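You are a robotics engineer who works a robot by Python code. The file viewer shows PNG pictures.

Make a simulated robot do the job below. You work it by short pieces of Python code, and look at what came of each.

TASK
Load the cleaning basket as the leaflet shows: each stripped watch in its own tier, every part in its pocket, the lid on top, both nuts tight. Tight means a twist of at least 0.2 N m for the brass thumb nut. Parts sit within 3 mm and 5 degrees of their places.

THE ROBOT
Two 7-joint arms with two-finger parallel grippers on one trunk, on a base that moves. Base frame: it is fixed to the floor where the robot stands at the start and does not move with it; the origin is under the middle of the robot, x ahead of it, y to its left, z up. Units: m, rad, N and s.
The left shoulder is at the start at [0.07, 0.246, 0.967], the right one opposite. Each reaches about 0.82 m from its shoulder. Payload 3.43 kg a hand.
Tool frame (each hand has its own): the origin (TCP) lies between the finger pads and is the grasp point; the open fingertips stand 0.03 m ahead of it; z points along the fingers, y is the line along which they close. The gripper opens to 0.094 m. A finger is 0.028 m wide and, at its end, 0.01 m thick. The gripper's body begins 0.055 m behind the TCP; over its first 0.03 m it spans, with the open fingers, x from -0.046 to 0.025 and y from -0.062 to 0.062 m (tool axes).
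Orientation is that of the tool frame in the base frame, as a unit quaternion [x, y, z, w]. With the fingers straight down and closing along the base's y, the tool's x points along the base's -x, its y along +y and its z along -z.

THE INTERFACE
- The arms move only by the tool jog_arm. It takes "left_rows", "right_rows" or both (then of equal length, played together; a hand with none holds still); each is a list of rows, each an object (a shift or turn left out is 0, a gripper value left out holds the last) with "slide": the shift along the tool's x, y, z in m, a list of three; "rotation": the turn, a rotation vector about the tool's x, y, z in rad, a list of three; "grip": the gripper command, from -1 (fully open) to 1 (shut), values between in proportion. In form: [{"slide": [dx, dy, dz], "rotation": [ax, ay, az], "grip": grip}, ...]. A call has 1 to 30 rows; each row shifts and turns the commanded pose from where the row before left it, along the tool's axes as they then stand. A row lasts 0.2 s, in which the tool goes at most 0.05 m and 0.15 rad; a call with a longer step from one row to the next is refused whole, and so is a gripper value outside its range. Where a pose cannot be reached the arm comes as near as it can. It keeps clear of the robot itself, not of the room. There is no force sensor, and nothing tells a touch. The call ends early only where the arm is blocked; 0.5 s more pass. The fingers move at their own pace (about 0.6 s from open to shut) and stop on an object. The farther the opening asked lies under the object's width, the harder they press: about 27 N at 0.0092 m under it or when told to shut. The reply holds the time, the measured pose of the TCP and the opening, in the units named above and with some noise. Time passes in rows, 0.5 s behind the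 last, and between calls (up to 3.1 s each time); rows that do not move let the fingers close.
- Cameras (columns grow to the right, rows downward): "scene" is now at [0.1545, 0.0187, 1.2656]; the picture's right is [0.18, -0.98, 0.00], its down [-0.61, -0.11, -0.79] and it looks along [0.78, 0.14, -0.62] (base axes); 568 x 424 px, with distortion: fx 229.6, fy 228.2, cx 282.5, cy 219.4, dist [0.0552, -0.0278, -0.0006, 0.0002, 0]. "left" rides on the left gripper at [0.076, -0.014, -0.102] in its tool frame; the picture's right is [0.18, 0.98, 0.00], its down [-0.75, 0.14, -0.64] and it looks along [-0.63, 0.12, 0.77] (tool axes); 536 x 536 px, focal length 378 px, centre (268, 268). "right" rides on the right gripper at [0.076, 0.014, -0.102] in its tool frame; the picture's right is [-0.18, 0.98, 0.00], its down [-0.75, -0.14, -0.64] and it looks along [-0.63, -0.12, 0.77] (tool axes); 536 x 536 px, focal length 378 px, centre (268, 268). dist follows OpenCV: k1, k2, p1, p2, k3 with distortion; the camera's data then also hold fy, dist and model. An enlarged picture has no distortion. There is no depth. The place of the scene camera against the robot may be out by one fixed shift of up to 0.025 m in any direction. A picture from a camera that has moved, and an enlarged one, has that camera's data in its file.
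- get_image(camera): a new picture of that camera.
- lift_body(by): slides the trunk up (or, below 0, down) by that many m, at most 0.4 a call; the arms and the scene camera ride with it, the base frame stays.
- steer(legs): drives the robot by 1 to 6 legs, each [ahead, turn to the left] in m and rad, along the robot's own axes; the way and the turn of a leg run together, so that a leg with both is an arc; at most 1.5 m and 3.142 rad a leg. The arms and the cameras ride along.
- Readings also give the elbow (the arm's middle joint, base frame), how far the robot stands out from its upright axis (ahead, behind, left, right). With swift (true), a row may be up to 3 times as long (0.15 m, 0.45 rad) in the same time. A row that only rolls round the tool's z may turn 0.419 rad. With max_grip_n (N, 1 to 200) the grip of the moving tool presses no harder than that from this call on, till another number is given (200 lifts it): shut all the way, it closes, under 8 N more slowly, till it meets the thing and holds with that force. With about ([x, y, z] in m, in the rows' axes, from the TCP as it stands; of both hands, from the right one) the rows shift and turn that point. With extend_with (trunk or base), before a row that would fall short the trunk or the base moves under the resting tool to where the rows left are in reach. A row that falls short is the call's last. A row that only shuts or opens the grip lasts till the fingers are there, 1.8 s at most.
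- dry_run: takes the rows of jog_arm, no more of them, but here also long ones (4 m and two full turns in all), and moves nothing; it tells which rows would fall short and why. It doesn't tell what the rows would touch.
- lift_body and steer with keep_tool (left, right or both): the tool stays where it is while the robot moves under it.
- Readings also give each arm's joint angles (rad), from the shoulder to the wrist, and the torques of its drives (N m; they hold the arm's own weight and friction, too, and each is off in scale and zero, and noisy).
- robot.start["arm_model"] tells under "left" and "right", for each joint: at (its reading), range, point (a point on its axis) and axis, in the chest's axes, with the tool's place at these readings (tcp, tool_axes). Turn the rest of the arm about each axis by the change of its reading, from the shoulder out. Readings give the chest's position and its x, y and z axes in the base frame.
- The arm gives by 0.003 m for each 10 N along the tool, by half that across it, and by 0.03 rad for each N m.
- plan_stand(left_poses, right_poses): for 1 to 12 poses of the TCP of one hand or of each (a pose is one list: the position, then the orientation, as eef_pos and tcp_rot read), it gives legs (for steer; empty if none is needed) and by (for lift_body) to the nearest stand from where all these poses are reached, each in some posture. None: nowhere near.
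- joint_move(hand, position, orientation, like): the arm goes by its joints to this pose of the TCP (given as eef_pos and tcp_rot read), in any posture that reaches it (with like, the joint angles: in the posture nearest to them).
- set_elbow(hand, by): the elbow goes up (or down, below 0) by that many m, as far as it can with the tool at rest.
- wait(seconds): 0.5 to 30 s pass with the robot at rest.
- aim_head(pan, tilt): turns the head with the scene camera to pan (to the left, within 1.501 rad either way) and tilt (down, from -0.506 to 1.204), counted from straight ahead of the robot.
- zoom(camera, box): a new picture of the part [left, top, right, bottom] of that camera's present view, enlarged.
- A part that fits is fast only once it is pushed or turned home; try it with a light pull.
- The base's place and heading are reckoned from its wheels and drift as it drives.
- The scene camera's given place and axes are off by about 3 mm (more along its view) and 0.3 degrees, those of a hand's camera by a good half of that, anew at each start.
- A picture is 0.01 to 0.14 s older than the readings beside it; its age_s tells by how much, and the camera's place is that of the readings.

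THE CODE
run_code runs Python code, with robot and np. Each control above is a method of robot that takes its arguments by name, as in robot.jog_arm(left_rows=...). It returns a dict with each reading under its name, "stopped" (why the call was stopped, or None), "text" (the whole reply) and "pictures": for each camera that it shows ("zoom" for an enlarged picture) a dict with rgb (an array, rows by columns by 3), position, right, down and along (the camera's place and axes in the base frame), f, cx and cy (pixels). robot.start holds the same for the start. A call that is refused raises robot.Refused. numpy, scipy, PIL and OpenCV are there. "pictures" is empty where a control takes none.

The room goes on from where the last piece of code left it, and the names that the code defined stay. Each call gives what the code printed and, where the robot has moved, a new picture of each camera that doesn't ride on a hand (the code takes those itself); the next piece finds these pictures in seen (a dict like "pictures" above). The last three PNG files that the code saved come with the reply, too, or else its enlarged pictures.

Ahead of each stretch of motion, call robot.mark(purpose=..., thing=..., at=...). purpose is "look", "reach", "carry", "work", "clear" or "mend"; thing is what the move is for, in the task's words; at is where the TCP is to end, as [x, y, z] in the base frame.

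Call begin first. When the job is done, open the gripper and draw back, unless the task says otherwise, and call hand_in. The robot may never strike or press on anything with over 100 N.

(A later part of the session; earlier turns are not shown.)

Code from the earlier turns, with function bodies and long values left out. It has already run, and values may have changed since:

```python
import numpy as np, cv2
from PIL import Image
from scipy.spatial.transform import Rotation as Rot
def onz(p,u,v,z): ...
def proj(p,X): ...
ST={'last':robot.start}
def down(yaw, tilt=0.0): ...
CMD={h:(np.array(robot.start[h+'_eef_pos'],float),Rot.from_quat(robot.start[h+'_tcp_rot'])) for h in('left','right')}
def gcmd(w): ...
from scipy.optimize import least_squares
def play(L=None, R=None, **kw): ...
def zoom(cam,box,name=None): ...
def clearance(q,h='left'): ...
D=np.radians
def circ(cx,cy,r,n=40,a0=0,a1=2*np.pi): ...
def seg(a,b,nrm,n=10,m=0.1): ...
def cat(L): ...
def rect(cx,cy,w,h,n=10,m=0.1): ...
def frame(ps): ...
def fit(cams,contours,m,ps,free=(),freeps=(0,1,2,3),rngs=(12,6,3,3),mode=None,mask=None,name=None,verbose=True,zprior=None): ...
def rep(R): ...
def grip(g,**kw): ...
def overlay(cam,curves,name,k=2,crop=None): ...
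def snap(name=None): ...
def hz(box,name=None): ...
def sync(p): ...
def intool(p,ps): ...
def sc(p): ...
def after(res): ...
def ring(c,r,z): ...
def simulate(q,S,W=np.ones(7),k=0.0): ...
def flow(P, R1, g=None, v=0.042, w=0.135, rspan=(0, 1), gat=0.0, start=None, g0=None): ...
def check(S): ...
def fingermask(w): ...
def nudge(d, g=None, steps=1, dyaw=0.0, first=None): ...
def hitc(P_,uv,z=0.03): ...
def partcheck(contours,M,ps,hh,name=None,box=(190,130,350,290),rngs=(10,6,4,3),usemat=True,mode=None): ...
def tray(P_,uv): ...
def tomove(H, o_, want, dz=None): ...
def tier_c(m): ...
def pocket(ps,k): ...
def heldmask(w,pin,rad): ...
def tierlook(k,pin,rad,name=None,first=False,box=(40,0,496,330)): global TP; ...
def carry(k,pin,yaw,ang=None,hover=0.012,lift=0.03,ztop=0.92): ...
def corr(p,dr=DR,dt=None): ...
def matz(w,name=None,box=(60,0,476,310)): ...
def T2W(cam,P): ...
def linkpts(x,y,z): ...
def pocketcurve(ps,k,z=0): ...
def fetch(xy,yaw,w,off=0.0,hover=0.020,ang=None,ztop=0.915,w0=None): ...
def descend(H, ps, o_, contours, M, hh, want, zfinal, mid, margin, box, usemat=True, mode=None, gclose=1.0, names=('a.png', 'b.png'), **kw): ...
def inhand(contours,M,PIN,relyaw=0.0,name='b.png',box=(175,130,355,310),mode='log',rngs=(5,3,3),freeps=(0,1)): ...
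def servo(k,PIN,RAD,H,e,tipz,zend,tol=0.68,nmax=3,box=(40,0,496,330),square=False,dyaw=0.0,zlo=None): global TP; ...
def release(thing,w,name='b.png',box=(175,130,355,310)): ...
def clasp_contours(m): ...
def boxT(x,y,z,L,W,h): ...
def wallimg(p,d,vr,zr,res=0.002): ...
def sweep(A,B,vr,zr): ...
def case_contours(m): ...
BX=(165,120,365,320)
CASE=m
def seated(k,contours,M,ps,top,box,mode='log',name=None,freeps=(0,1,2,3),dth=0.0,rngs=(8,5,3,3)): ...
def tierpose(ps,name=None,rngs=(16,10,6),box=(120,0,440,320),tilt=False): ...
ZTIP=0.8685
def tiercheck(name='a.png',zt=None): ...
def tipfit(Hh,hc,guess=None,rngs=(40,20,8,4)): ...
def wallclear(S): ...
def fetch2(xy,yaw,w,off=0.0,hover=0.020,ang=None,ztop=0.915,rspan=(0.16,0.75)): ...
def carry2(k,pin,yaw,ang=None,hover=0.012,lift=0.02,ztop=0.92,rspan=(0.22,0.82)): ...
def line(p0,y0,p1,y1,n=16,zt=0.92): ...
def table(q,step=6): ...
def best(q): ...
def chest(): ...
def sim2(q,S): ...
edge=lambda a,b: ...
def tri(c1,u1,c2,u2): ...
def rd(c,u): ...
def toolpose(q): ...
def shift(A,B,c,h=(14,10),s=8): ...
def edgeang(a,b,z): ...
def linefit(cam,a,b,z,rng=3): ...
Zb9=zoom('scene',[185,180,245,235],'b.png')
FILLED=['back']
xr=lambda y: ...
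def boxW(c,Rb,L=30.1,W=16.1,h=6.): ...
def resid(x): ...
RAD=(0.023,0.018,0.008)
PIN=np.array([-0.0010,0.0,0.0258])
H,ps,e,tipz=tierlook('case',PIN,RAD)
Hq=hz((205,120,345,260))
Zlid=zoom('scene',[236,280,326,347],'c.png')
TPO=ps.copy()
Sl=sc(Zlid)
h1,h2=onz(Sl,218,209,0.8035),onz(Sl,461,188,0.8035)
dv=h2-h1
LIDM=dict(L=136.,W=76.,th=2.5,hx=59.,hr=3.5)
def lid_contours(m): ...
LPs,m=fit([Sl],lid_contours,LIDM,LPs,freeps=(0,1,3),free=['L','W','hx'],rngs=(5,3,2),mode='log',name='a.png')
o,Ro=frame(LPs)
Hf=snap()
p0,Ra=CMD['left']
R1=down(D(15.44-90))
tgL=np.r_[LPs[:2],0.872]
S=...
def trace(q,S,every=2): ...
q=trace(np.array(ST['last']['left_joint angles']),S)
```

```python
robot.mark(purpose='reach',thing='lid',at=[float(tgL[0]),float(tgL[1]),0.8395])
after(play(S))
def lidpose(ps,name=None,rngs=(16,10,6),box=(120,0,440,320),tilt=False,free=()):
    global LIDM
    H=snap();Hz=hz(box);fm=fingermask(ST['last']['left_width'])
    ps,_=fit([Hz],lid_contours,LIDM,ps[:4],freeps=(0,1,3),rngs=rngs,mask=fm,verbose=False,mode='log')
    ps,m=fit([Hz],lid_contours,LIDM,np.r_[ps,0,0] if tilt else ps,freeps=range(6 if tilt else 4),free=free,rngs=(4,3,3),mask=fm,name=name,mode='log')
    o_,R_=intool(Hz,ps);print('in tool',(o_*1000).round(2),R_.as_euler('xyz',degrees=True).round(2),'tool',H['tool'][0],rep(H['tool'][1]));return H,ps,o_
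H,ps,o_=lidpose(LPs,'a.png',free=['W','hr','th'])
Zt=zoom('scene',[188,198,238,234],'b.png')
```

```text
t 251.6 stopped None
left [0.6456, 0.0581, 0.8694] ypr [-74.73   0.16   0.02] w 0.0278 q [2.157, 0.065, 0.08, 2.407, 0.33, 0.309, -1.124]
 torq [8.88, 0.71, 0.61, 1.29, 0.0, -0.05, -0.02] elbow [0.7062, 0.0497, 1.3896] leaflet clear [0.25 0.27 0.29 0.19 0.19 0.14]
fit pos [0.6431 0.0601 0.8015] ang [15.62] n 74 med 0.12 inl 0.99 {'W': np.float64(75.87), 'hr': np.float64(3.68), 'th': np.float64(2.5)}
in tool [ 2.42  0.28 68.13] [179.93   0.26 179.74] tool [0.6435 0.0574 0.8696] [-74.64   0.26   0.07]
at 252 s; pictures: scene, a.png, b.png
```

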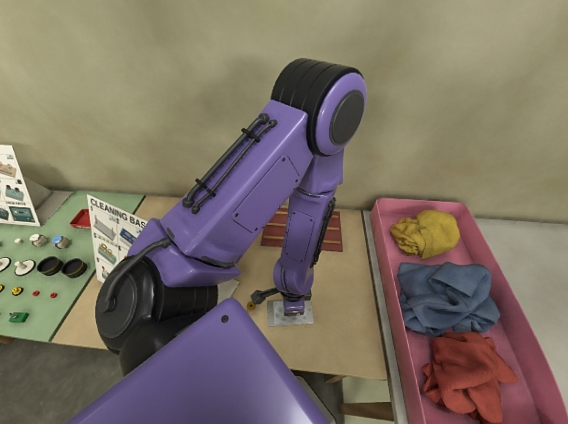

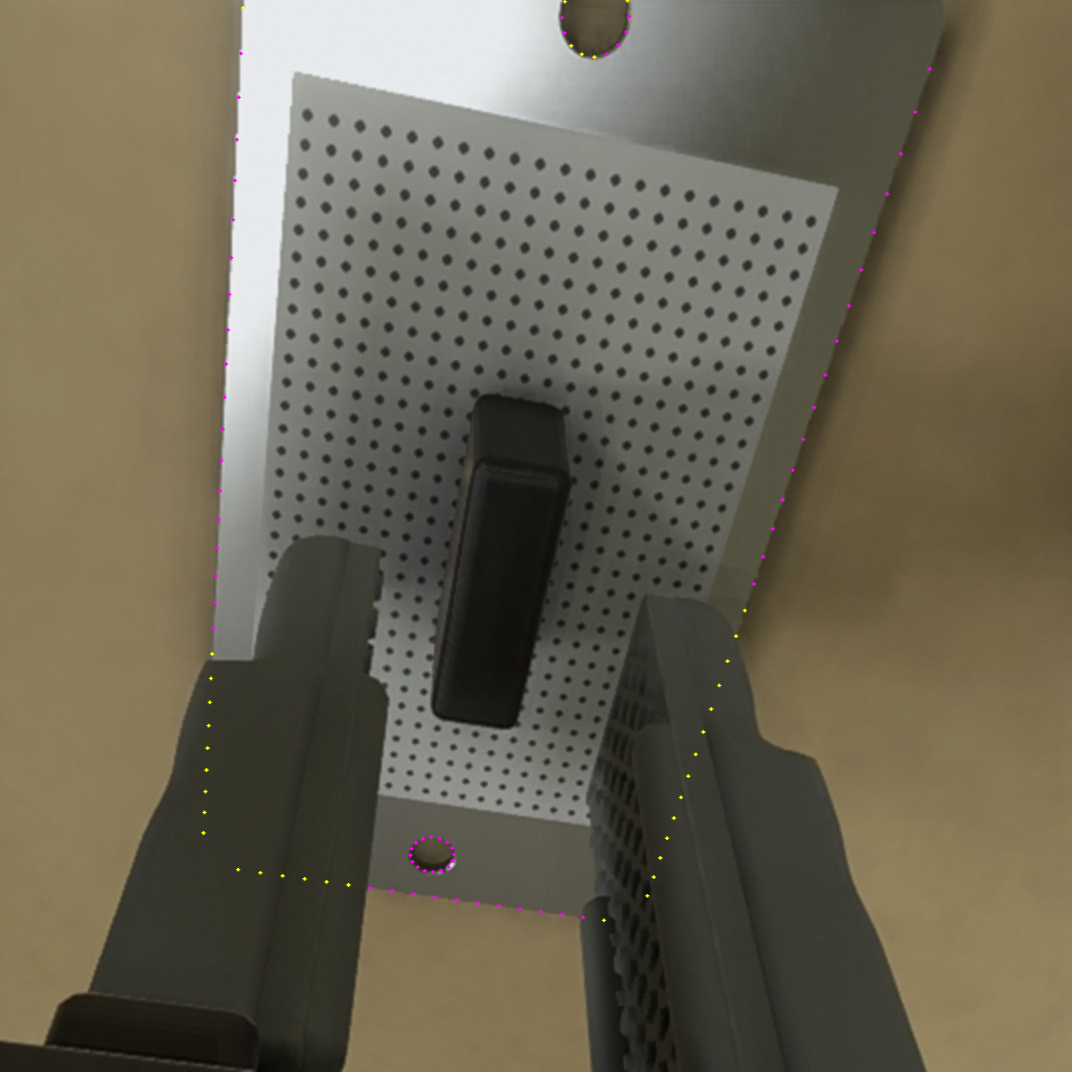

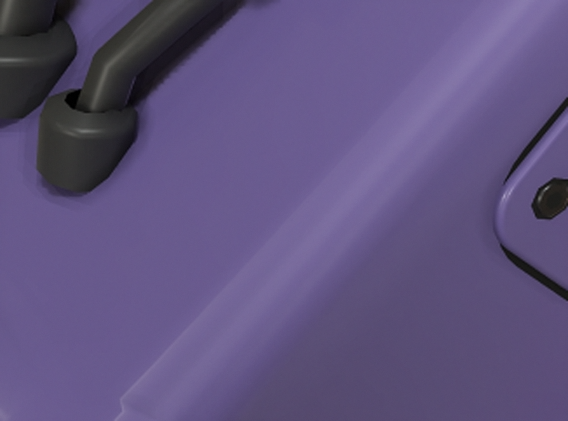

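```python
LIDM.update(W=76.,hr=3.6)
sync(H);nudge(tomove(H,o_,[-0.002,0,0.035]),first=0.4,steps=2,dyaw=D(0.26))
H,ps,o_=lidpose(ps,None,rngs=(12,6))
if abs(o_[1])<0.003 and 0.032<o_[2]<0.038:
    grip(1.0);print(ST['last']['left_width'])
    H,ps,o_=lidpose(ps,'a.png',rngs=(10,6),tilt=True);LIN=o_.copy();LREL=np.degrees(ps[3])-rep(H['tool'][1])[0]
    Hw=snap('b.png')
```

```text
t 252.7 stopped None
left [0.6443, 0.0625, 0.8374] ypr [-74.15   0.23   0.11] w 0.0278 q [2.018, 0.099, 0.077, 2.33, 0.267, 0.38, -1.133]
 torq [9.12, 0.72, 1.26, 1.93, -0.05, 0.06, -0.02]
fit pos [0.6439 0.0606 0.8013] ang [15.68] n 69 med 0.18 inl 0.86 {}
in tool [-2.28 -0.47 35.21] [ 179.92    0.16 -179.8 ] tool [0.6437 0.0628 0.8365] [-74.12   0.16   0.08]
t 253.3 stopped None
left [0.6435, 0.0627, 0.836] ypr [-74.15   0.23   0.11] w 0.0113 q [2.016, 0.098, 0.079, 2.33, 0.267, 0.384, -1.131]
0.0113
fit pos [0.6435 0.0602 0.8016] ang [16.32  0.45 -0.13] n 75 med 0.23 inl 0.77 {}
in tool [-2.22  0.07 34.96] [-179.61    0.25  179.57] tool [0.6428 0.0622 0.8366] [-74.12   0.11   0.07]
at 253 s; pictures: scene, a.png, b.png
```

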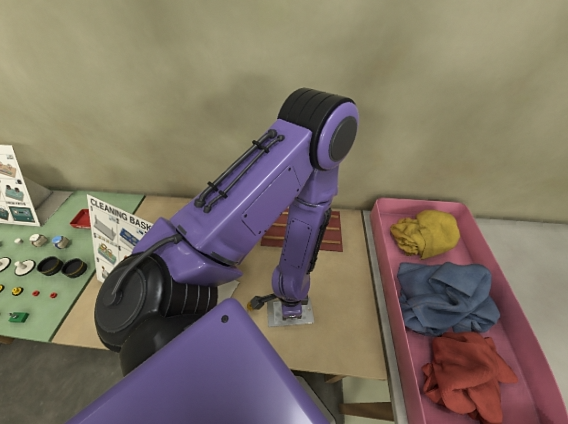

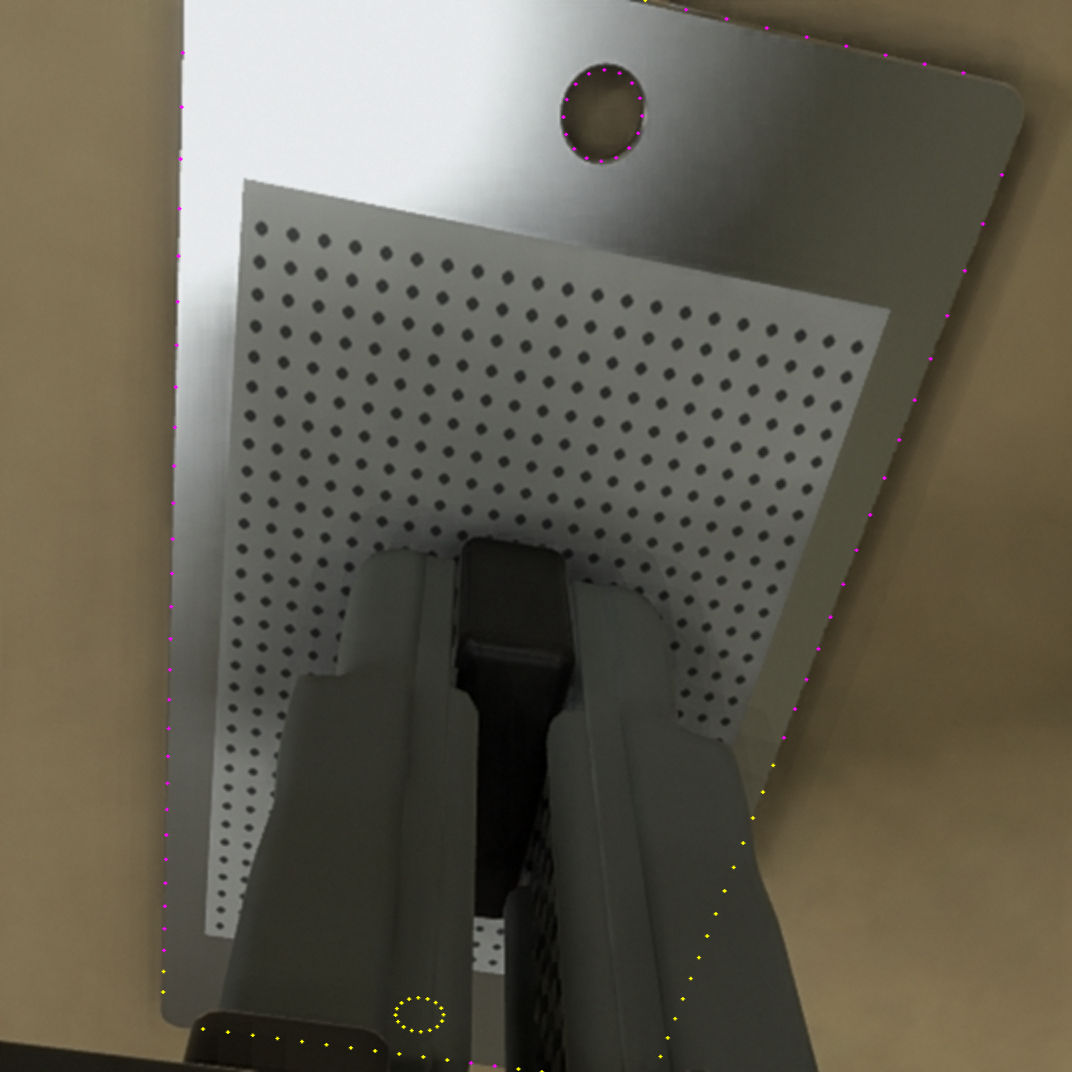

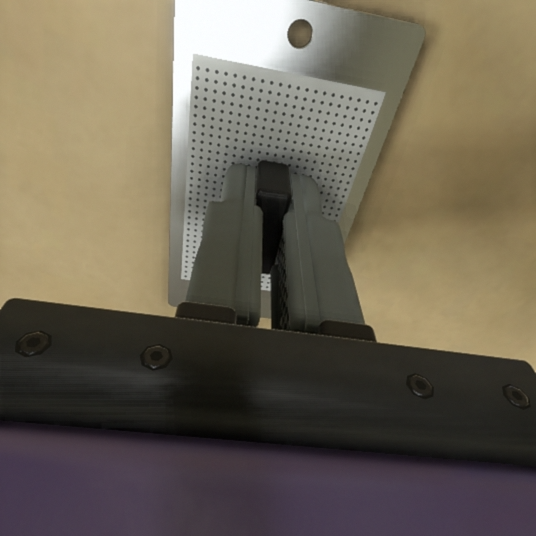

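```python
LIN=np.array([-0.0022,0.0,0.0350]);LREL=90.2
tip_thick=onz(Hq,225/2,82/2,TPO[2]+0.0225);o,Ro=frame(TPO);print('thick tip in tier',(Ro.T@(tip_thick-o)*1000).round(2))
BP=np.array([0.9398,0.4147,D(15.3)])
sync(H);p0,Ra=CMD['left'];R1=down(BP[2]-D(LREL));tg=np.r_[BP[:2],ZTIP+0.037+0.008]-R1.apply([LIN[0],LIN[1],0])
S=flow([p0+[0.001,0,0.022],[0.69,0.075,0.885],[0.78,0.135,0.912],[0.87,0.26,0.928],[tg[0]-0.008,tg[1]-0.025,0.926],tg],R1)
def lidcheck(name='a.png'):
    H=snap();t,R=H['tool'];print('tool',t,rep(R))
    Hh=hz([260,0,340,80]);Hz=hz([120,0,440,320])
    ps,m=fit([Hz],lid_contours,LIDM,np.r_[t+R.apply(LIN),D(rep(R)[0]+LREL)],freeps=range(4),rngs=(4,3,3),mask=fingermask(0.0113),mode='log')
    o_,R_=intool(Hz,ps);print('in tool',(o_*1000).round(2),R_.as_euler('xyz',degrees=True).round(2))
    hc=t+R.apply(HOLE);print('bottom over tips %.1f'%((hc[2]-0.002-ZTIP)*1000))
    overlay(Hh,[ring(hc,0.0038,hc[2]),ring(hc,0.002,ZTIP),ring(hc,0.0029,ZTIP-0.0008)],name)
    return H,Hh,ps,hc
Hh=hz([260,0,340,80]);t,R=H['tool']
ph,m=fit([Hh],lambda m:[circ(0,0,m['r'],36)+(0,0,0)],{'r':3.9},np.r_[t+R.apply(LIN+[0.059,0,0]),0],freeps=(0,1),free=['r'],rngs=(10,6,4),mode='log');HOLE=intool(Hh,ph)[0];print(HOLE)
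if check(S):
    robot.mark(purpose='carry',thing='lid',at=[float(tg[0]),float(tg[1]),0.891])
    after(play(S))
    H,Hh,ps,hc=lidcheck()
    Zb8=zoom('scene',[185,180,245,235],'b.png')
```

```text
thick tip in tier [-57.89  -0.54  22.5 ]
fit pos [0.627  0.1169 0.8017] ang [0.] n 39 med 0.09 inl 1.00 {'r': np.float64(3.99)}
[ 0.0569 -0.0003  0.035 ]
sim q [ 2.452  0.97  -0.729  1.389  0.106 -0.737 -1.523] min clear 0.115 elbow [0.736 0.327 1.355] rows 15
every row is in reach
t 256.8 stopped None
left [0.9411, 0.4185, 0.9141] ypr [-75.3   -0.16  -0.02] w 0.0113 q [2.459, 0.981, -0.728, 1.374, 0.096, -0.752, -1.522]
 torq [6.33, -13.75, 0.86, -8.4, -0.04, 0.05, -0.02] elbow [0.736, 0.3286, 1.3557] leaflet clear [0.24 0.24 0.25 0.21 0.23 0.2 ]
tool [0.9408 0.4189 0.9128] [-75.23  -0.25   0.05]
fit pos [0.9423 0.417  0.8774] ang [15.01] n 44 med 0.31 inl 0.80 {}
in tool [-2.05  0.94 35.33] [179.95  -0.25 179.76]
bottom over tips 7.0
at 257 s; pictures: scene, a.png, b.png
```

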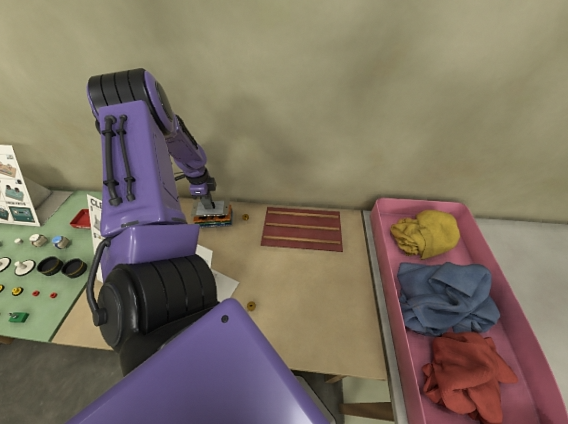

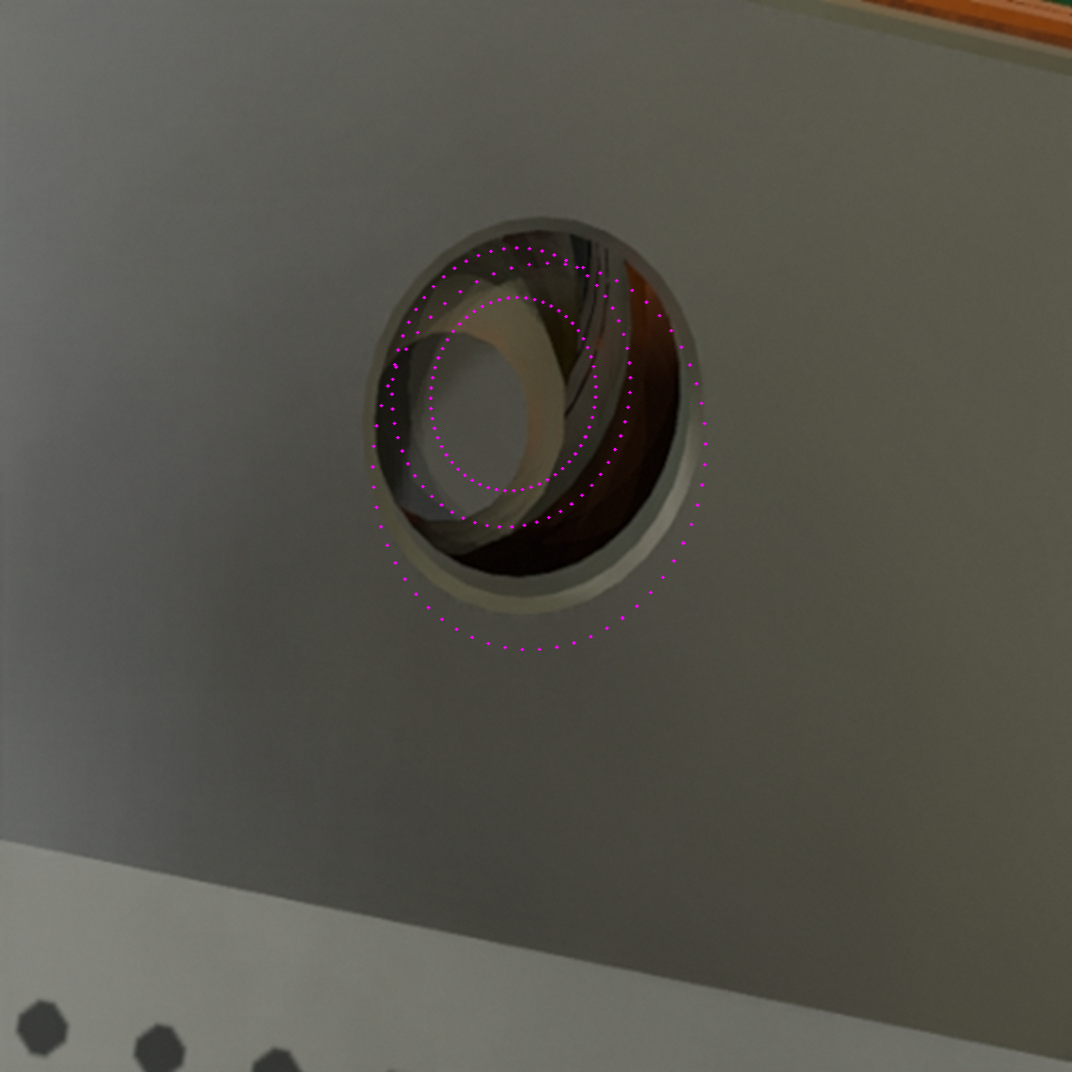

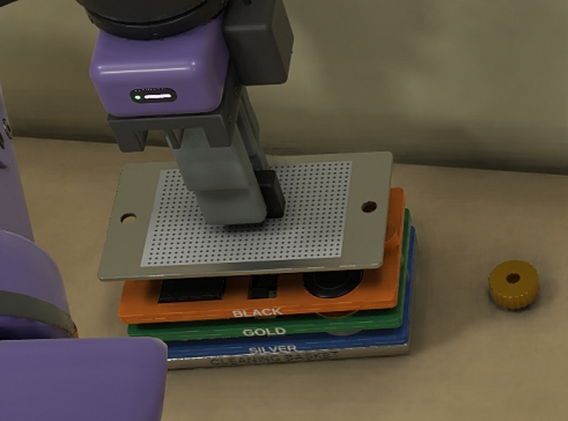

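```python
def meshc(m): return [rect(0,0,m['a'],m['b'],24)+(0,0,0)]
t0,R0=Hw['tool'];p_,mm=fit([Hw],meshc,dict(a=94.,b=64.),np.r_[t0+R0.apply(LIN),D(rep(R0)[0]+LREL)],freeps=(0,1,3),free=['a','b'],rngs=(6,4,2),mode='log',mask=fingermask(0.0113));print(intool(Hw,p_)[0],intool(Hw,p_)[1].as_euler('xyz',degrees=True))
# dots of the mesh: matched between the picture at the pick and now
def dots(cam):
    g=cv2.cvtColor(cam['rgb'],cv2.COLOR_RGB2GRAY).astype(np.float32);k=max(1,cam['f']/378)
    b=cv2.GaussianBlur(g,(0,0),1.0*k)/cv2.GaussianBlur(g,(0,0),4*k);n,lab,st,_=cv2.connectedComponentsWithStats((b<0.86).astype(np.uint8))
    out=[]
    for i in range(1,n):
        if 3*k*k<st[i,4]<30*k*k and max(st[i,2:4])<7*k:
            yy,xx=np.nonzero(lab==i);w=0.86-b[yy,xx];out.append([(xx*w).sum()/w.sum(),(yy*w).sum()/w.sum()])
    return np.array(out)
d0=dots(Hw);o,Ro=frame(p_);X0=np.array([Ro.T@(onz(Hw,*u,p_[2])-o) for u in d0]);X0=X0[(abs(X0[:,0])<mm['a']/2000)&(abs(X0[:,1])<mm['b']/2000)];print(len(X0))
from scipy.spatial import cKDTree
def lidfit(ps0=None):
    Hz=hz([120,0,440,320]);t,R=Hz['tool'];o_,R_=intool(Hw,p_);T=cKDTree(dots(Hz))
    ps=np.r_[t+R.apply(o_),D(rep(R)[0])+p_[3]-D(rep(R0)[0]),0,0] if ps0 is None else ps0
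    ps,_=fit([Hz],meshc,mm,ps,freeps=(0,1,3),rngs=(8,4,3),mode='log',mask=fingermask(0.0113),verbose=False)
    for thr in(5,3,2,1.5):
        o,Ro=frame(ps);dd,ii=T.query(proj(Hz,o+X0@Ro.T));k=dd<thr
        def res(x):
            o,Ro=frame(x/1000);return (proj(Hz,o+X0[k]@Ro.T)-T.data[ii[k]]).ravel()
        s=least_squares(res,ps*1000,loss='cauchy',f_scale=0.4);ps=s.x/1000
    o_,R_=intool(Hz,ps);print('n',k.sum(),'med %.2f'%np.median(abs(s.fun)),'in tool',(o_*1000).round(2),R_.as_euler('xyz',degrees=True).round(2),'world',ps[:3].round(4),np.degrees(ps[3:]).round(2));return ps,o_,R_
ps,o_,R_=lidfit()
Sb=sc(Zb8)
print('lid',linefit(Sb,(104,279),(379,267),ps[2]-0.002),'orange',linefit(Sb,(125,322),(392,313),0.8405),'green',linefit(Sb,(134,341),(398,334),0.8256),'base',linefit(Sb,(172,366),(405,357),0.801))
```

```text
fit pos [0.6435 0.0599 0.8016] ang [16.34] n 57 med 0.11 inl 1.00 {'a': np.float64(96.87), 'b': np.float64(64.45)}
[-0.0026  0.      0.035 ] [179.934    0.113  179.5399]
264
n 262 med 0.04 in tool [-2.41  0.1  40.33] [-179.96   -0.62  179.67] world [0.9416 0.4164 0.8724] [15.1   0.09  0.37]
lid (np.float64(13.094991371505202), np.float64(0.8016051685306277)) orange (np.float64(15.280161477468837), np.float64(0.14877509190559735)) green (np.float64(13.779314796302288), np.float64(0.3822081035607822)) base (np.float64(14.784104094583327), np.float64(0.3847700112922306))
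at 257 s; pictures: 912_zoom.png
```

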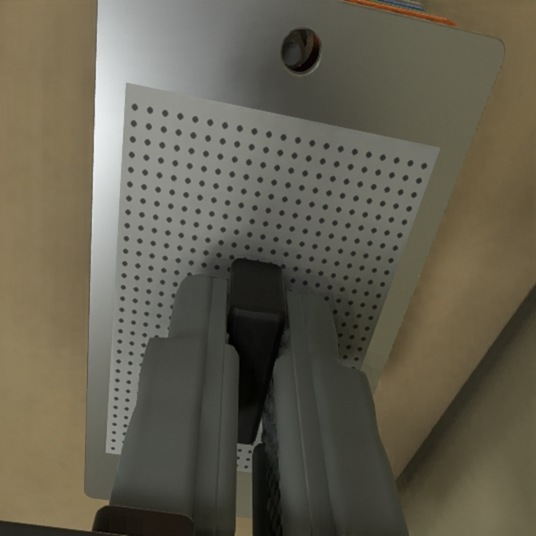

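```python
A=cv2.cvtColor(Zb9['rgb'],cv2.COLOR_RGB2GRAY).astype(np.float32);B=cv2.cvtColor(Zb8['rgb'],cv2.COLOR_RGB2GRAY).astype(np.float32)
for nm,c,z,h in [('base left',(232,361),0.806,(20,7)),('base right',(402,351),0.806,(14,8)),('green L',(142,336),0.828,(14,8)),('green R',(398,328),0.828,(12,8)),('orange L',(130,316),0.843,(12,8)),('orange R',(390,308),0.843,(10,8)),('nut2',(514,284),0.808,(26,26))]:
    d,mx=shift(A,B,c,h=h,s=5);print(nm,d,round(mx,2),((onz(sc(Zb8),*(np.array(c)+d),z)-onz(sc(Zb9),*c,z))*1000).round(2))
o0,Ro0=frame(p_);HL=Ro0.T@(t0+R0.apply(HOLE)-o0);print(HL)
def lidcheck(name='a.png'):
    H=snap();ps,o_,R_=lidfit();Hh=hz([260,0,340,80]);o,Ro=frame(ps);hc=o+Ro@HL;print('bottom over tips %.1f'%((hc[2]-0.002-ZTIP)*1000))
    overlay(Hh,[ring(hc,0.004,hc[2]),ring(hc,0.002,ZTIP),ring(hc,0.0029,ZTIP-0.0008)],name)
    return H,Hh,ps,hc
H,Hh,ps,hc=lidcheck()
e,pt=tipfit(Hh,hc,(223,214),rngs=(8,4,3))
Image.fromarray(np.vstack([Zb9['rgb'][280:390,90:440],Zb8['rgb'][280:390,90:440]])).resize((1050,660),Image.BICUBIC).save('b.png')
```

```text
base left [-0.75 -1.25] 0.85 [0.01 0.14 0.  ]
base right [-0.75 -1.25] 0.95 [-0.01  0.24  0.  ]
green L [-5.    2.25] 0.77 [-2.48  1.24  0.  ]
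green R [-0.25 -1.25] 0.94 [ 0.01 -0.03  0.  ]
orange L [5. 5.] 0.83 [-3.17 -4.39  0.  ]
orange R [ 0. -3.] 0.99 [1.07 0.2  0.  ]
nut2 [-0.25 -1.25] 0.98 [-0.    0.04  0.  ]
[-0.0594  0.0002  0.0001]
n 262 med 0.04 in tool [-2.4   0.1  40.33] [-179.97   -0.62  179.67] world [0.9416 0.4164 0.8724] [15.1   0.08  0.37]
bottom over tips 2.4
fit pos [0.9249 0.4723 0.8685] ang [0.] n 33 med 0.45 inl 0.85 {}
tip-hole mm [-1.34 -1.48] tool [-1.09 -1.67]
at 257 s; pictures: a.png, b.png
```

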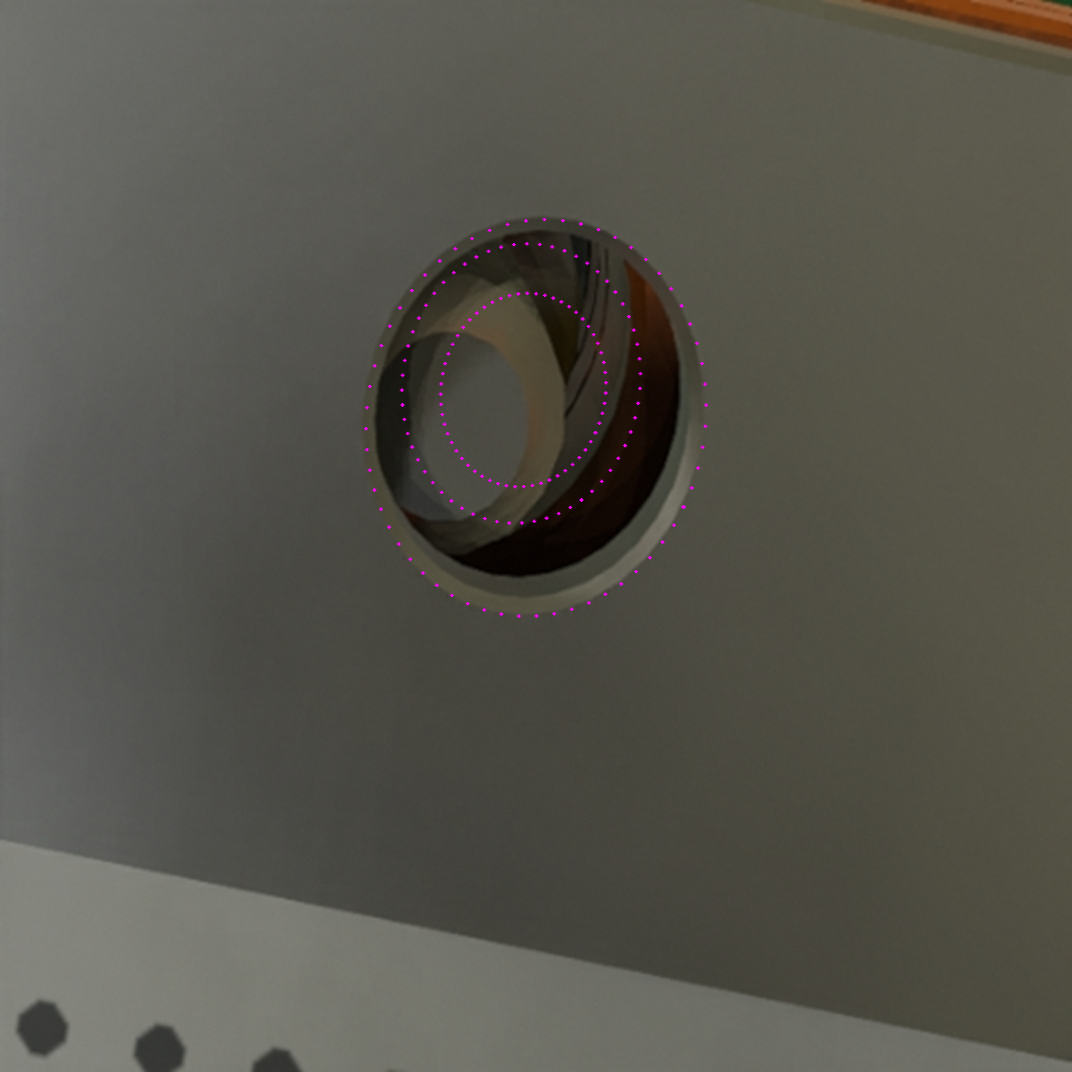

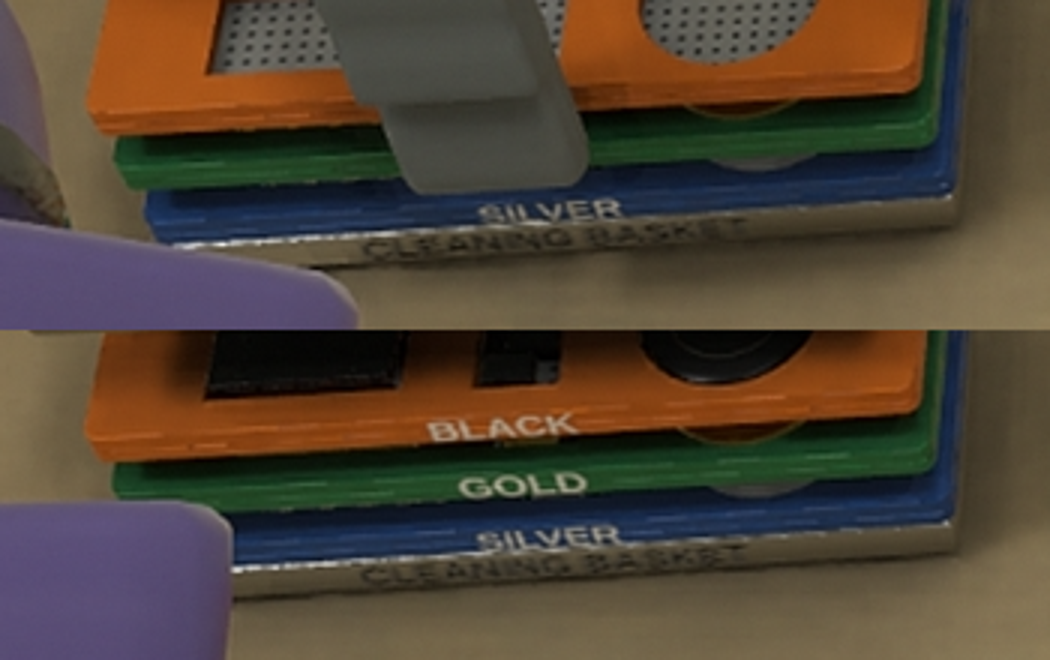

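```python
sync(H);t,R=H['tool'];dy=D(0.35);sw=np.cross([0,0,dy],hc-t)
nudge(np.r_[(e-sw)[:2],-0.0008],steps=1,dyaw=dy)
H,Hh,ps,hc=lidcheck()
try: e,pt=tipfit(Hh,hc,None,rngs=(24,12,6,3))
except Exception as ex: print(ex)
```

```text
t 257.3 stopped None
left [0.9418, 0.4171, 0.9129] ypr [-74.89  -0.16  -0.02] w 0.0113 q [2.456, 0.977, -0.726, 1.379, 0.098, -0.747, -1.515]
 torq [6.25, -14.81, 0.77, -7.49, 0.09, 0.08, 0.07]
n 262 med 0.04 in tool [-2.41  0.11 40.34] [-179.97   -0.62  179.67] world [0.9394 0.4144 0.8732] [15.65  0.04  0.42]
bottom over tips 3.3
fit pos [0.9234 0.4721 0.8685] ang [0.] n 23 med 0.81 inl 0.57 {}
tip-hole mm [-0.23  0.39] tool [ 0.44 -0.12]
at 257 s; pictures: scene, a.png
```

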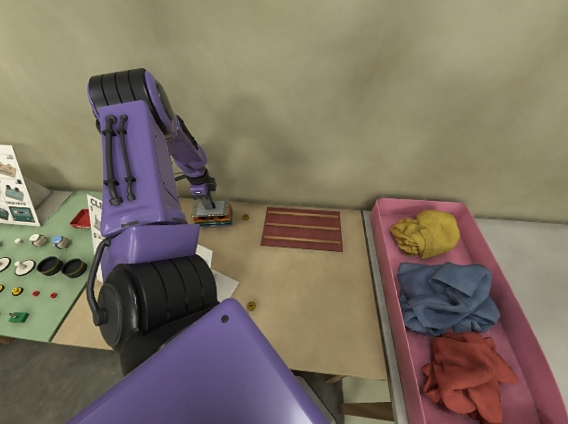

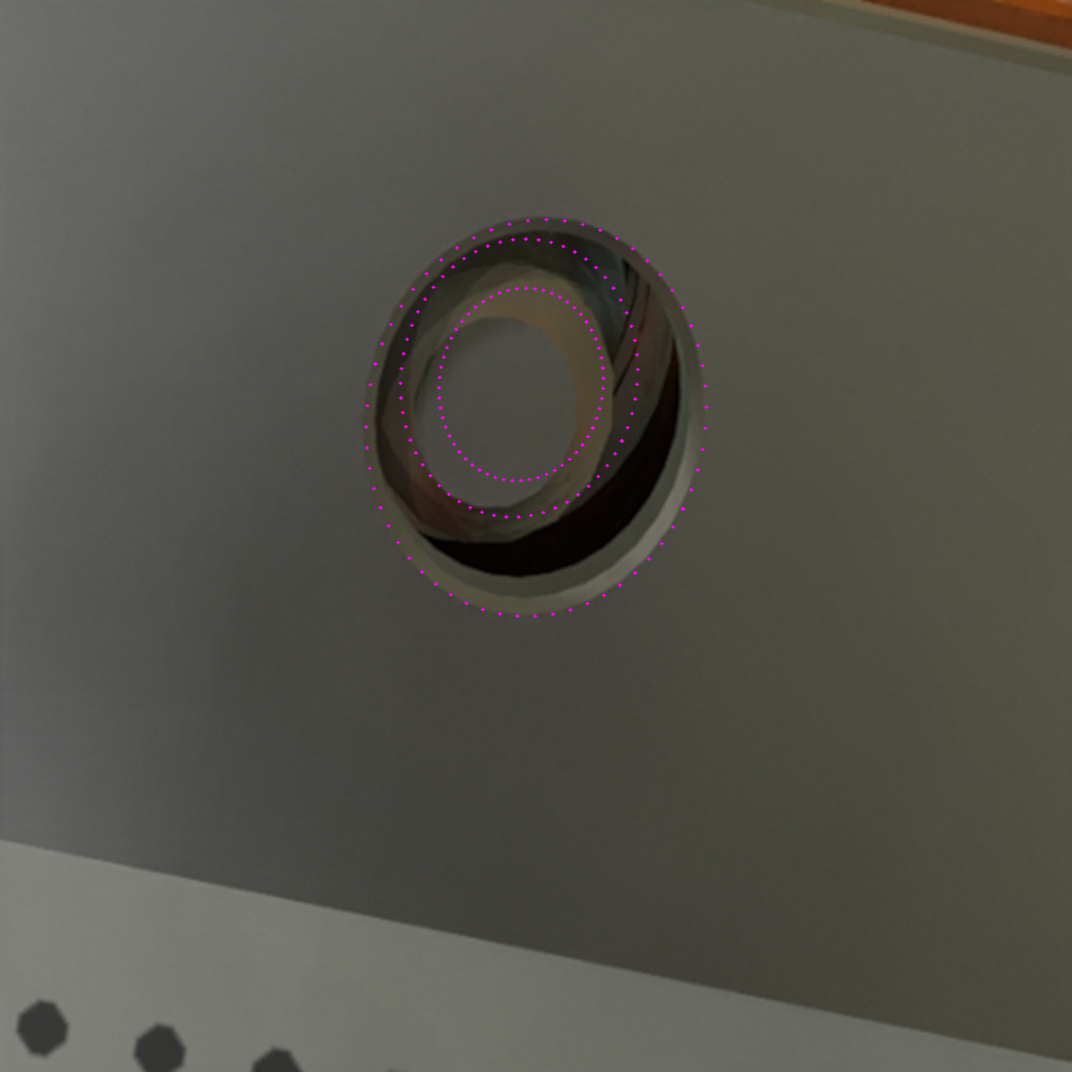

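```python
e,pt=tipfit(Hh,hc,(247,206),rngs=(6,4,3))
sync(H);p,R=CMD['left'];dd=np.r_[e[:2]*0.9,0];R2=Rot.from_euler('z',D(-0.1))*R
S=[(p+dd+[0,0,-z],R2,None) for z in (0.001,0.003,0.0055,0.009)]
after(play(S))
H,Hh,ps,hc=lidcheck()
Zb8=zoom('scene',[185,180,245,235],'b.png')
```

```text
fit pos [0.9233 0.4709 0.8685] ang [0.] n 38 med 0.26 inl 0.95 {}
tip-hole mm [-0.29 -0.79] tool [-0.69 -0.49]
t 258.6 stopped None
left [0.9399, 0.4156, 0.9049] ypr [-74.89  -0.16  -0.02] w 0.0113 q [2.426, 0.991, -0.7, 1.372, 0.087, -0.73, -1.513]
 torq [6.31, -13.93, 1.21, -6.77, 0.12, -0.13, -0.05] elbow [0.7374, 0.3252, 1.3497] leaflet clear [0.24 0.24 0.24 0.21 0.23 0.2 ]
n 262 med 0.04 in tool [-2.4   0.11 40.34] [-179.97   -0.63  179.67] world [0.9398 0.4126 0.863 ] [15.57  0.08  0.51]
bottom over tips -6.8
at 259 s; pictures: scene, a.png, b.png
```

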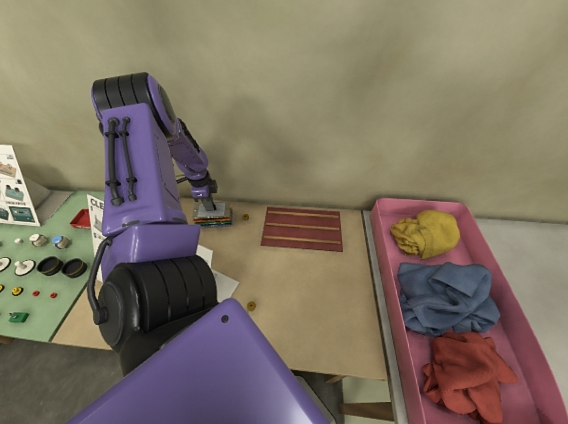

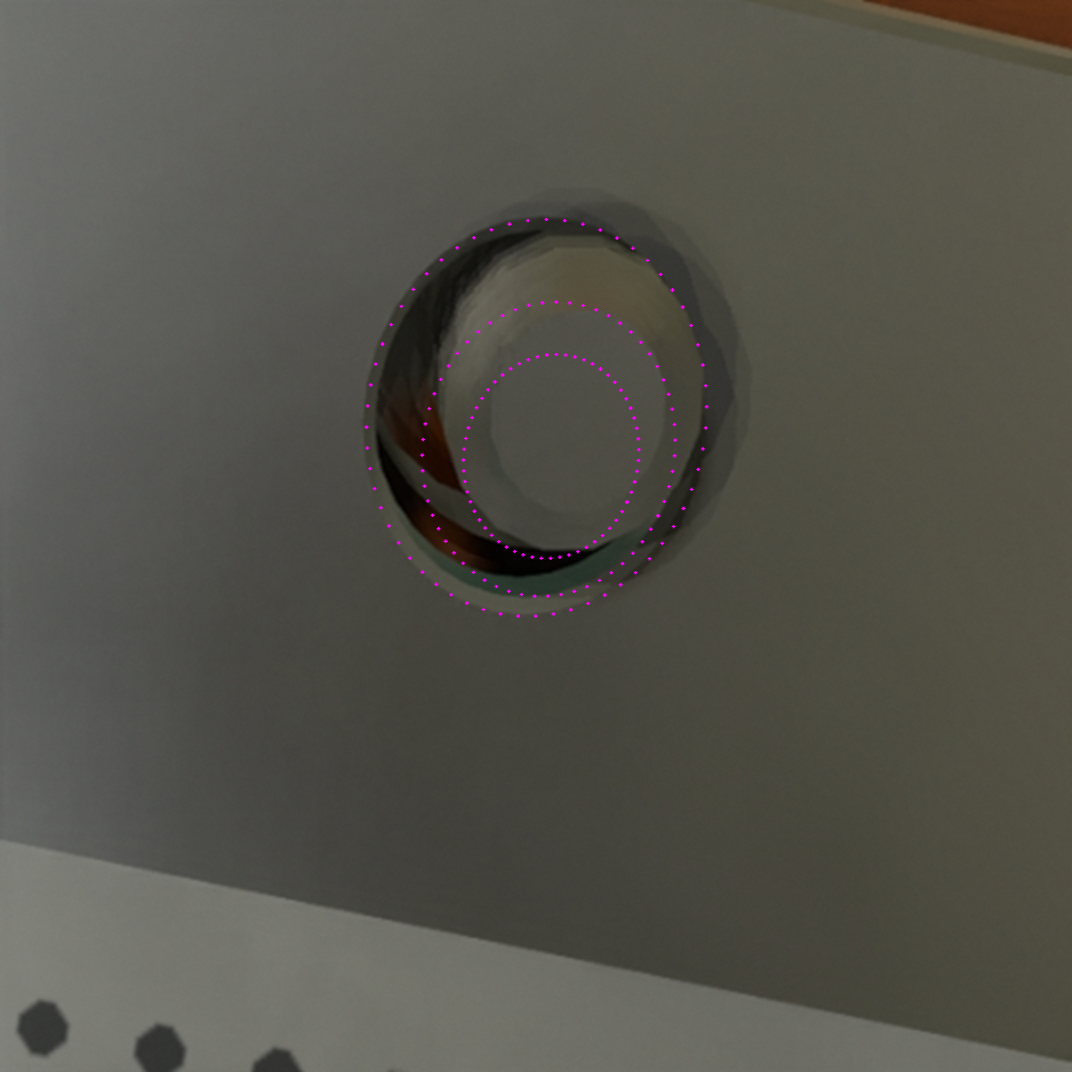

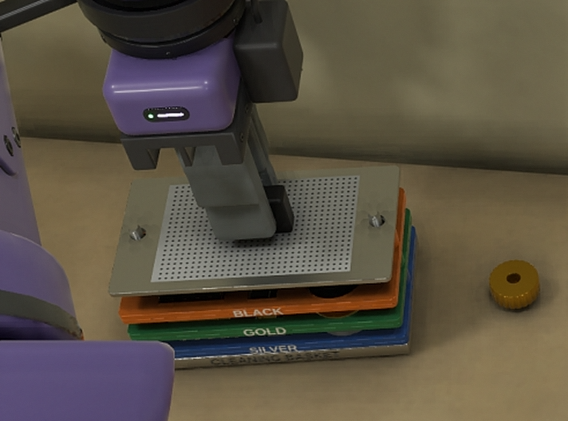

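```python
sync(H);p,R=CMD['left'];dd=R.apply([0.0006,0.0003,0])*[1,1,0]
after(play([(p+dd+[0,0,-z],R,None) for z in (0.002,0.0045,0.0062)]))
H=snap();ps,o_,R_=lidfit()
robot.mark(purpose='clear',thing='lid',at=[float(x) for x in H['tool'][0]])
grip(gcmd(0.024))
H=snap();ps,o_,R_=lidfit(ps.copy());LIDP=ps.copy()
Hh=hz([260,0,340,80],'a.png');Zb8=zoom('scene',[185,180,245,235],'b.png');Zn2=zoom('scene',[230,203,260,229],'c.png')
```

```text
t 259.6 stopped None
left [0.941, 0.4152, 0.8978] ypr [-74.89  -0.16  -0.02] w 0.0113 q [2.402, 1.007, -0.677, 1.354, 0.082, -0.728, -1.511]
 torq [6.27, -13.2, 1.05, -8.03, -0.04, -0.05, 0.03] elbow [0.7398, 0.3288, 1.3417] leaflet clear [0.24 0.24 0.24 0.21 0.23 0.21]
n 262 med 0.04 in tool [-2.4   0.11 40.34] [-179.97   -0.63  179.68] world [0.9407 0.4138 0.8573] [15.62  0.1   0.43]
t 260.2 stopped None
left [0.9412, 0.4153, 0.8974] ypr [-74.89  -0.16  -0.02] w 0.0242 q [2.4, 1.011, -0.675, 1.351, 0.082, -0.73, -1.511]
n 232 med 0.04 in tool [-2.43 -0.04 40.65] [-179.97   -0.3   179.72] world [0.9408 0.4138 0.8565] [15.56  0.09  0.04]
at 260 s; pictures: scene, a.png, b.png, c.png
```

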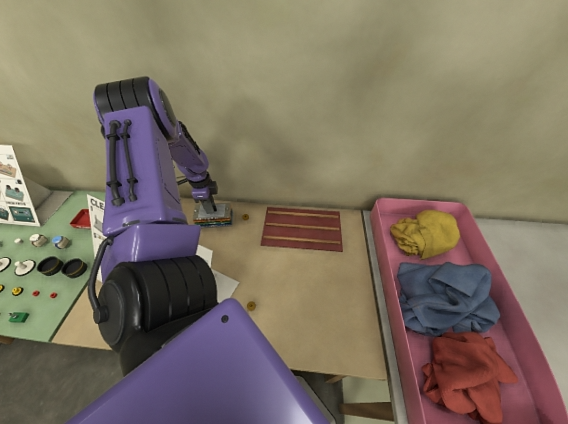

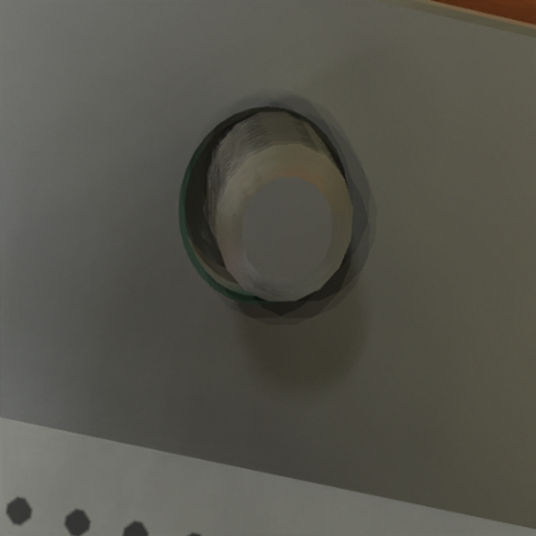

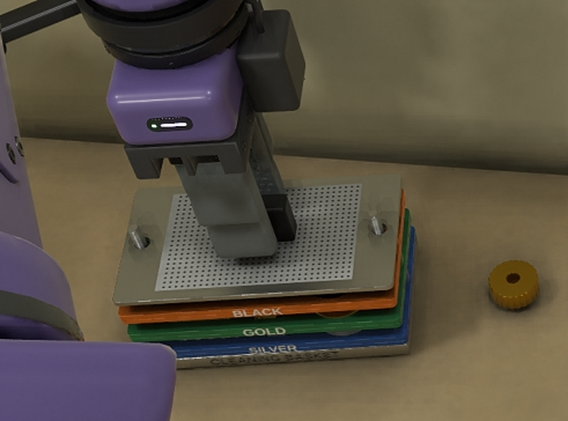

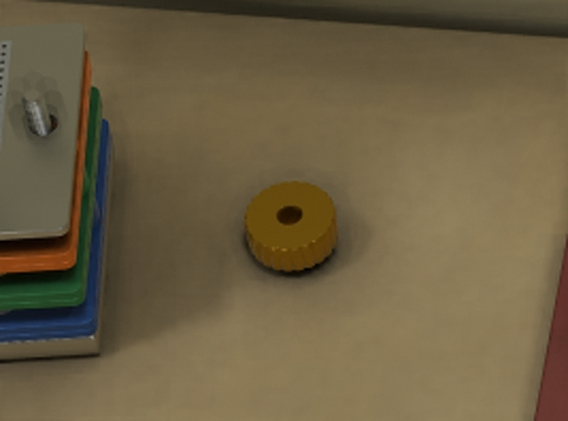

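```python
Sn=sc(Zn2)
for zt in (0.811,0.815):
    c=onz(Sn,290,215,zt);print(zt,c,np.linalg.norm(onz(Sn,244,216,zt)-onz(Sn,336,216,zt)))
NM=dict(r=13.,h=9.,rh=3.)
def nut_contours(m): return [circ(0,0,m['r'],48)+(0,-m['h'],1),circ(0,0,m['rh'],20)+(0,0,0)]
pn,m=fit([Sn],nut_contours,NM,np.r_[onz(Sn,290,215,0.813),0],freeps=(0,1),free=['r','h','rh'],rngs=(8,5,3),mode='log',name='a.png')
tipR=onz(Hh,287,234,LIDP[2]+0.012);o,Ro=frame(LIDP);print('thick tip in lid',(Ro.T@(tipR-o)*1000).round(2))
sync(H);p0,Ra=CMD['left'];R1=down(D(30));tg=np.r_[pn[:2],0.813+0.03+0.014]
S=flow([p0+[0,0,0.022],np.r_[p0[:2]+[0.006,-0.018],0.925],[0.968,0.335,0.92],np.r_[tg[:2]+[-0.001,0.003],0.89],tg],(R1,D(30+74.9)),g=gcmd(0.036),rspan=(0.14,0.7),gat=0.3)
for s in S: print(s[0].round(3),round(rep(s[1])[0]))
print(wallclear(S));check(S)
```

```text
0.811 [0.972  0.2971 0.811 ] 0.026361812061646058
0.815 [0.969  0.2957 0.815 ] 0.026214621597873564
fit pos [0.9704 0.2966 0.813 ] ang [0.] n 73 med 0.30 inl 0.99 {'r': np.float64(12.66), 'h': np.float64(9.6), 'rh': np.float64(3.48)}
thick tip in lid [-60.22   0.21  11.95]
[0.94  0.416 0.915] -75
[0.943 0.407 0.924] -70
[0.946 0.397 0.925] -62
[0.949 0.39  0.925] -55
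[0.952 0.383 0.925] -47
[0.955 0.377 0.924] -40
[0.957 0.371 0.924] -33
[0.96  0.365 0.924] -25
[0.962 0.359 0.923] -18
[0.964 0.353 0.922] -10
[0.966 0.347 0.922] -3
[0.967 0.341 0.921] 5
[0.968 0.334 0.92 ] 12
[0.968 0.327 0.918] 19
[0.969 0.318 0.912] 27
[0.969 0.3   0.891] 30
[0.97  0.297 0.867] 30
[0.97  0.297 0.857] 30
0.0183
sim q [ 1.902  0.6   -0.53   1.329  0.774 -0.711  0.146] min clear 0.195 elbow [0.782 0.198 1.307] rows 18
every row is in reach
at 260 s; pictures: scene, a.png
```

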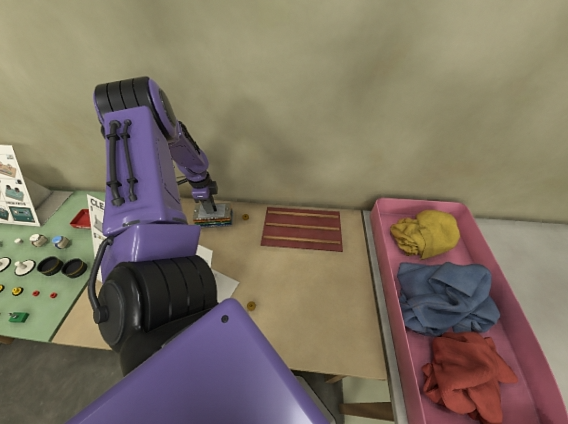

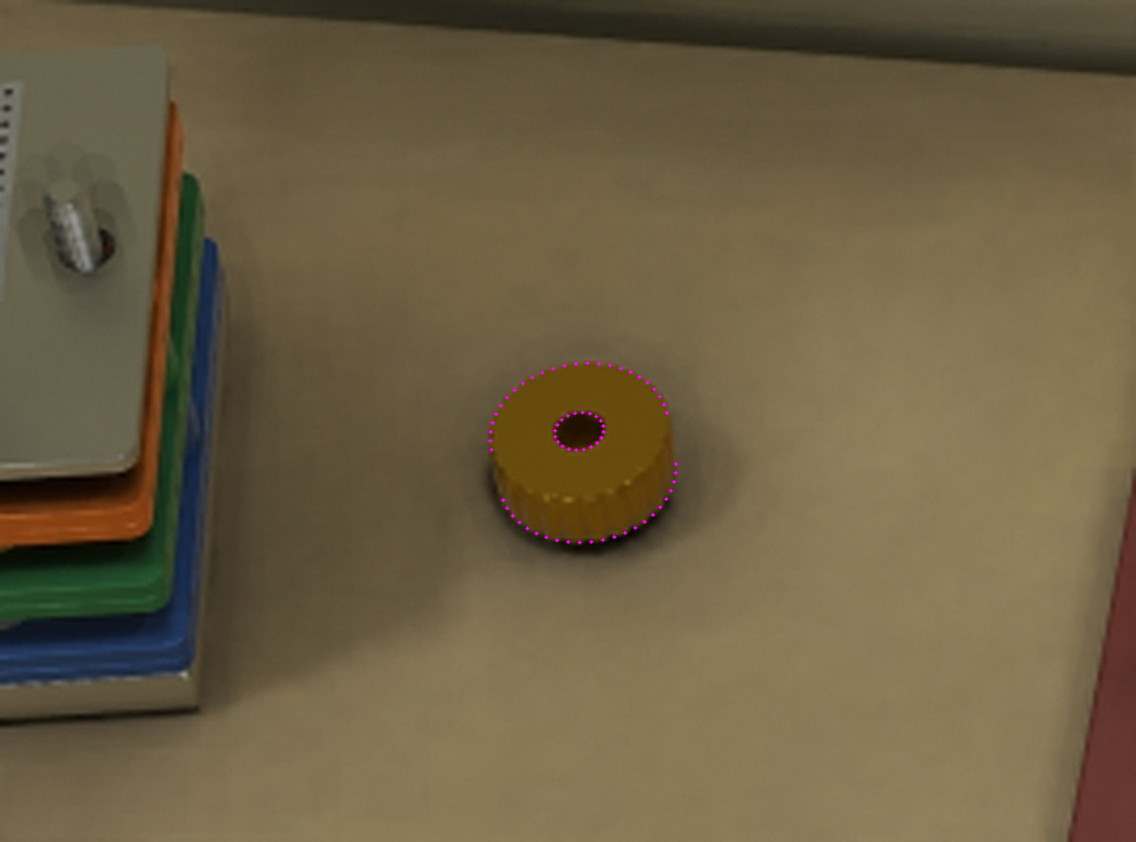

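```python
NM=dict(r=12.7,h=9.6,rh=3.4)
robot.mark(purpose='reach',thing='brass thumb nut',at=[float(tg[0]),float(tg[1]),0.836])
after(play(S))
H=snap('b.png');Hz=hz((190,110,350,270))
pn,m=fit([Hz],nut_contours,NM,np.r_[pn[:2],0.813,0],freeps=(0,1),rngs=(24,16,8),mode=None,mask=fingermask(0.036),verbose=False)
pn,m=fit([Hz],nut_contours,NM,pn,freeps=(0,1),free=['r','h','rh'],rngs=(6,4,3),mode='log',mask=fingermask(0.036),name='a.png');print(intool(Hz,pn)[0])
```

```text
t 264.4 stopped None
left [0.9704, 0.2967, 0.8576] ypr [29.66  0.13  0.39] w 0.036 q [1.895, 0.588, -0.543, 1.326, 0.794, -0.724, 0.14]
 torq [10.5, -3.78, -3.09, -6.55, 0.04, 0.06, 0.0] elbow [0.7822, 0.1932, 1.305] leaflet clear [0.23 0.22 0.25 0.25 0.29 0.26]
fit pos [0.9711 0.2967 0.813 ] ang [0.] n 71 med 0.38 inl 0.68 {'r': np.float64(12.87), 'h': np.float64(10.48), 'rh': np.float64(3.79)}
[-0.0018  0.0003  0.0451]
at 264 s; pictures: scene, b.png, a.png
```

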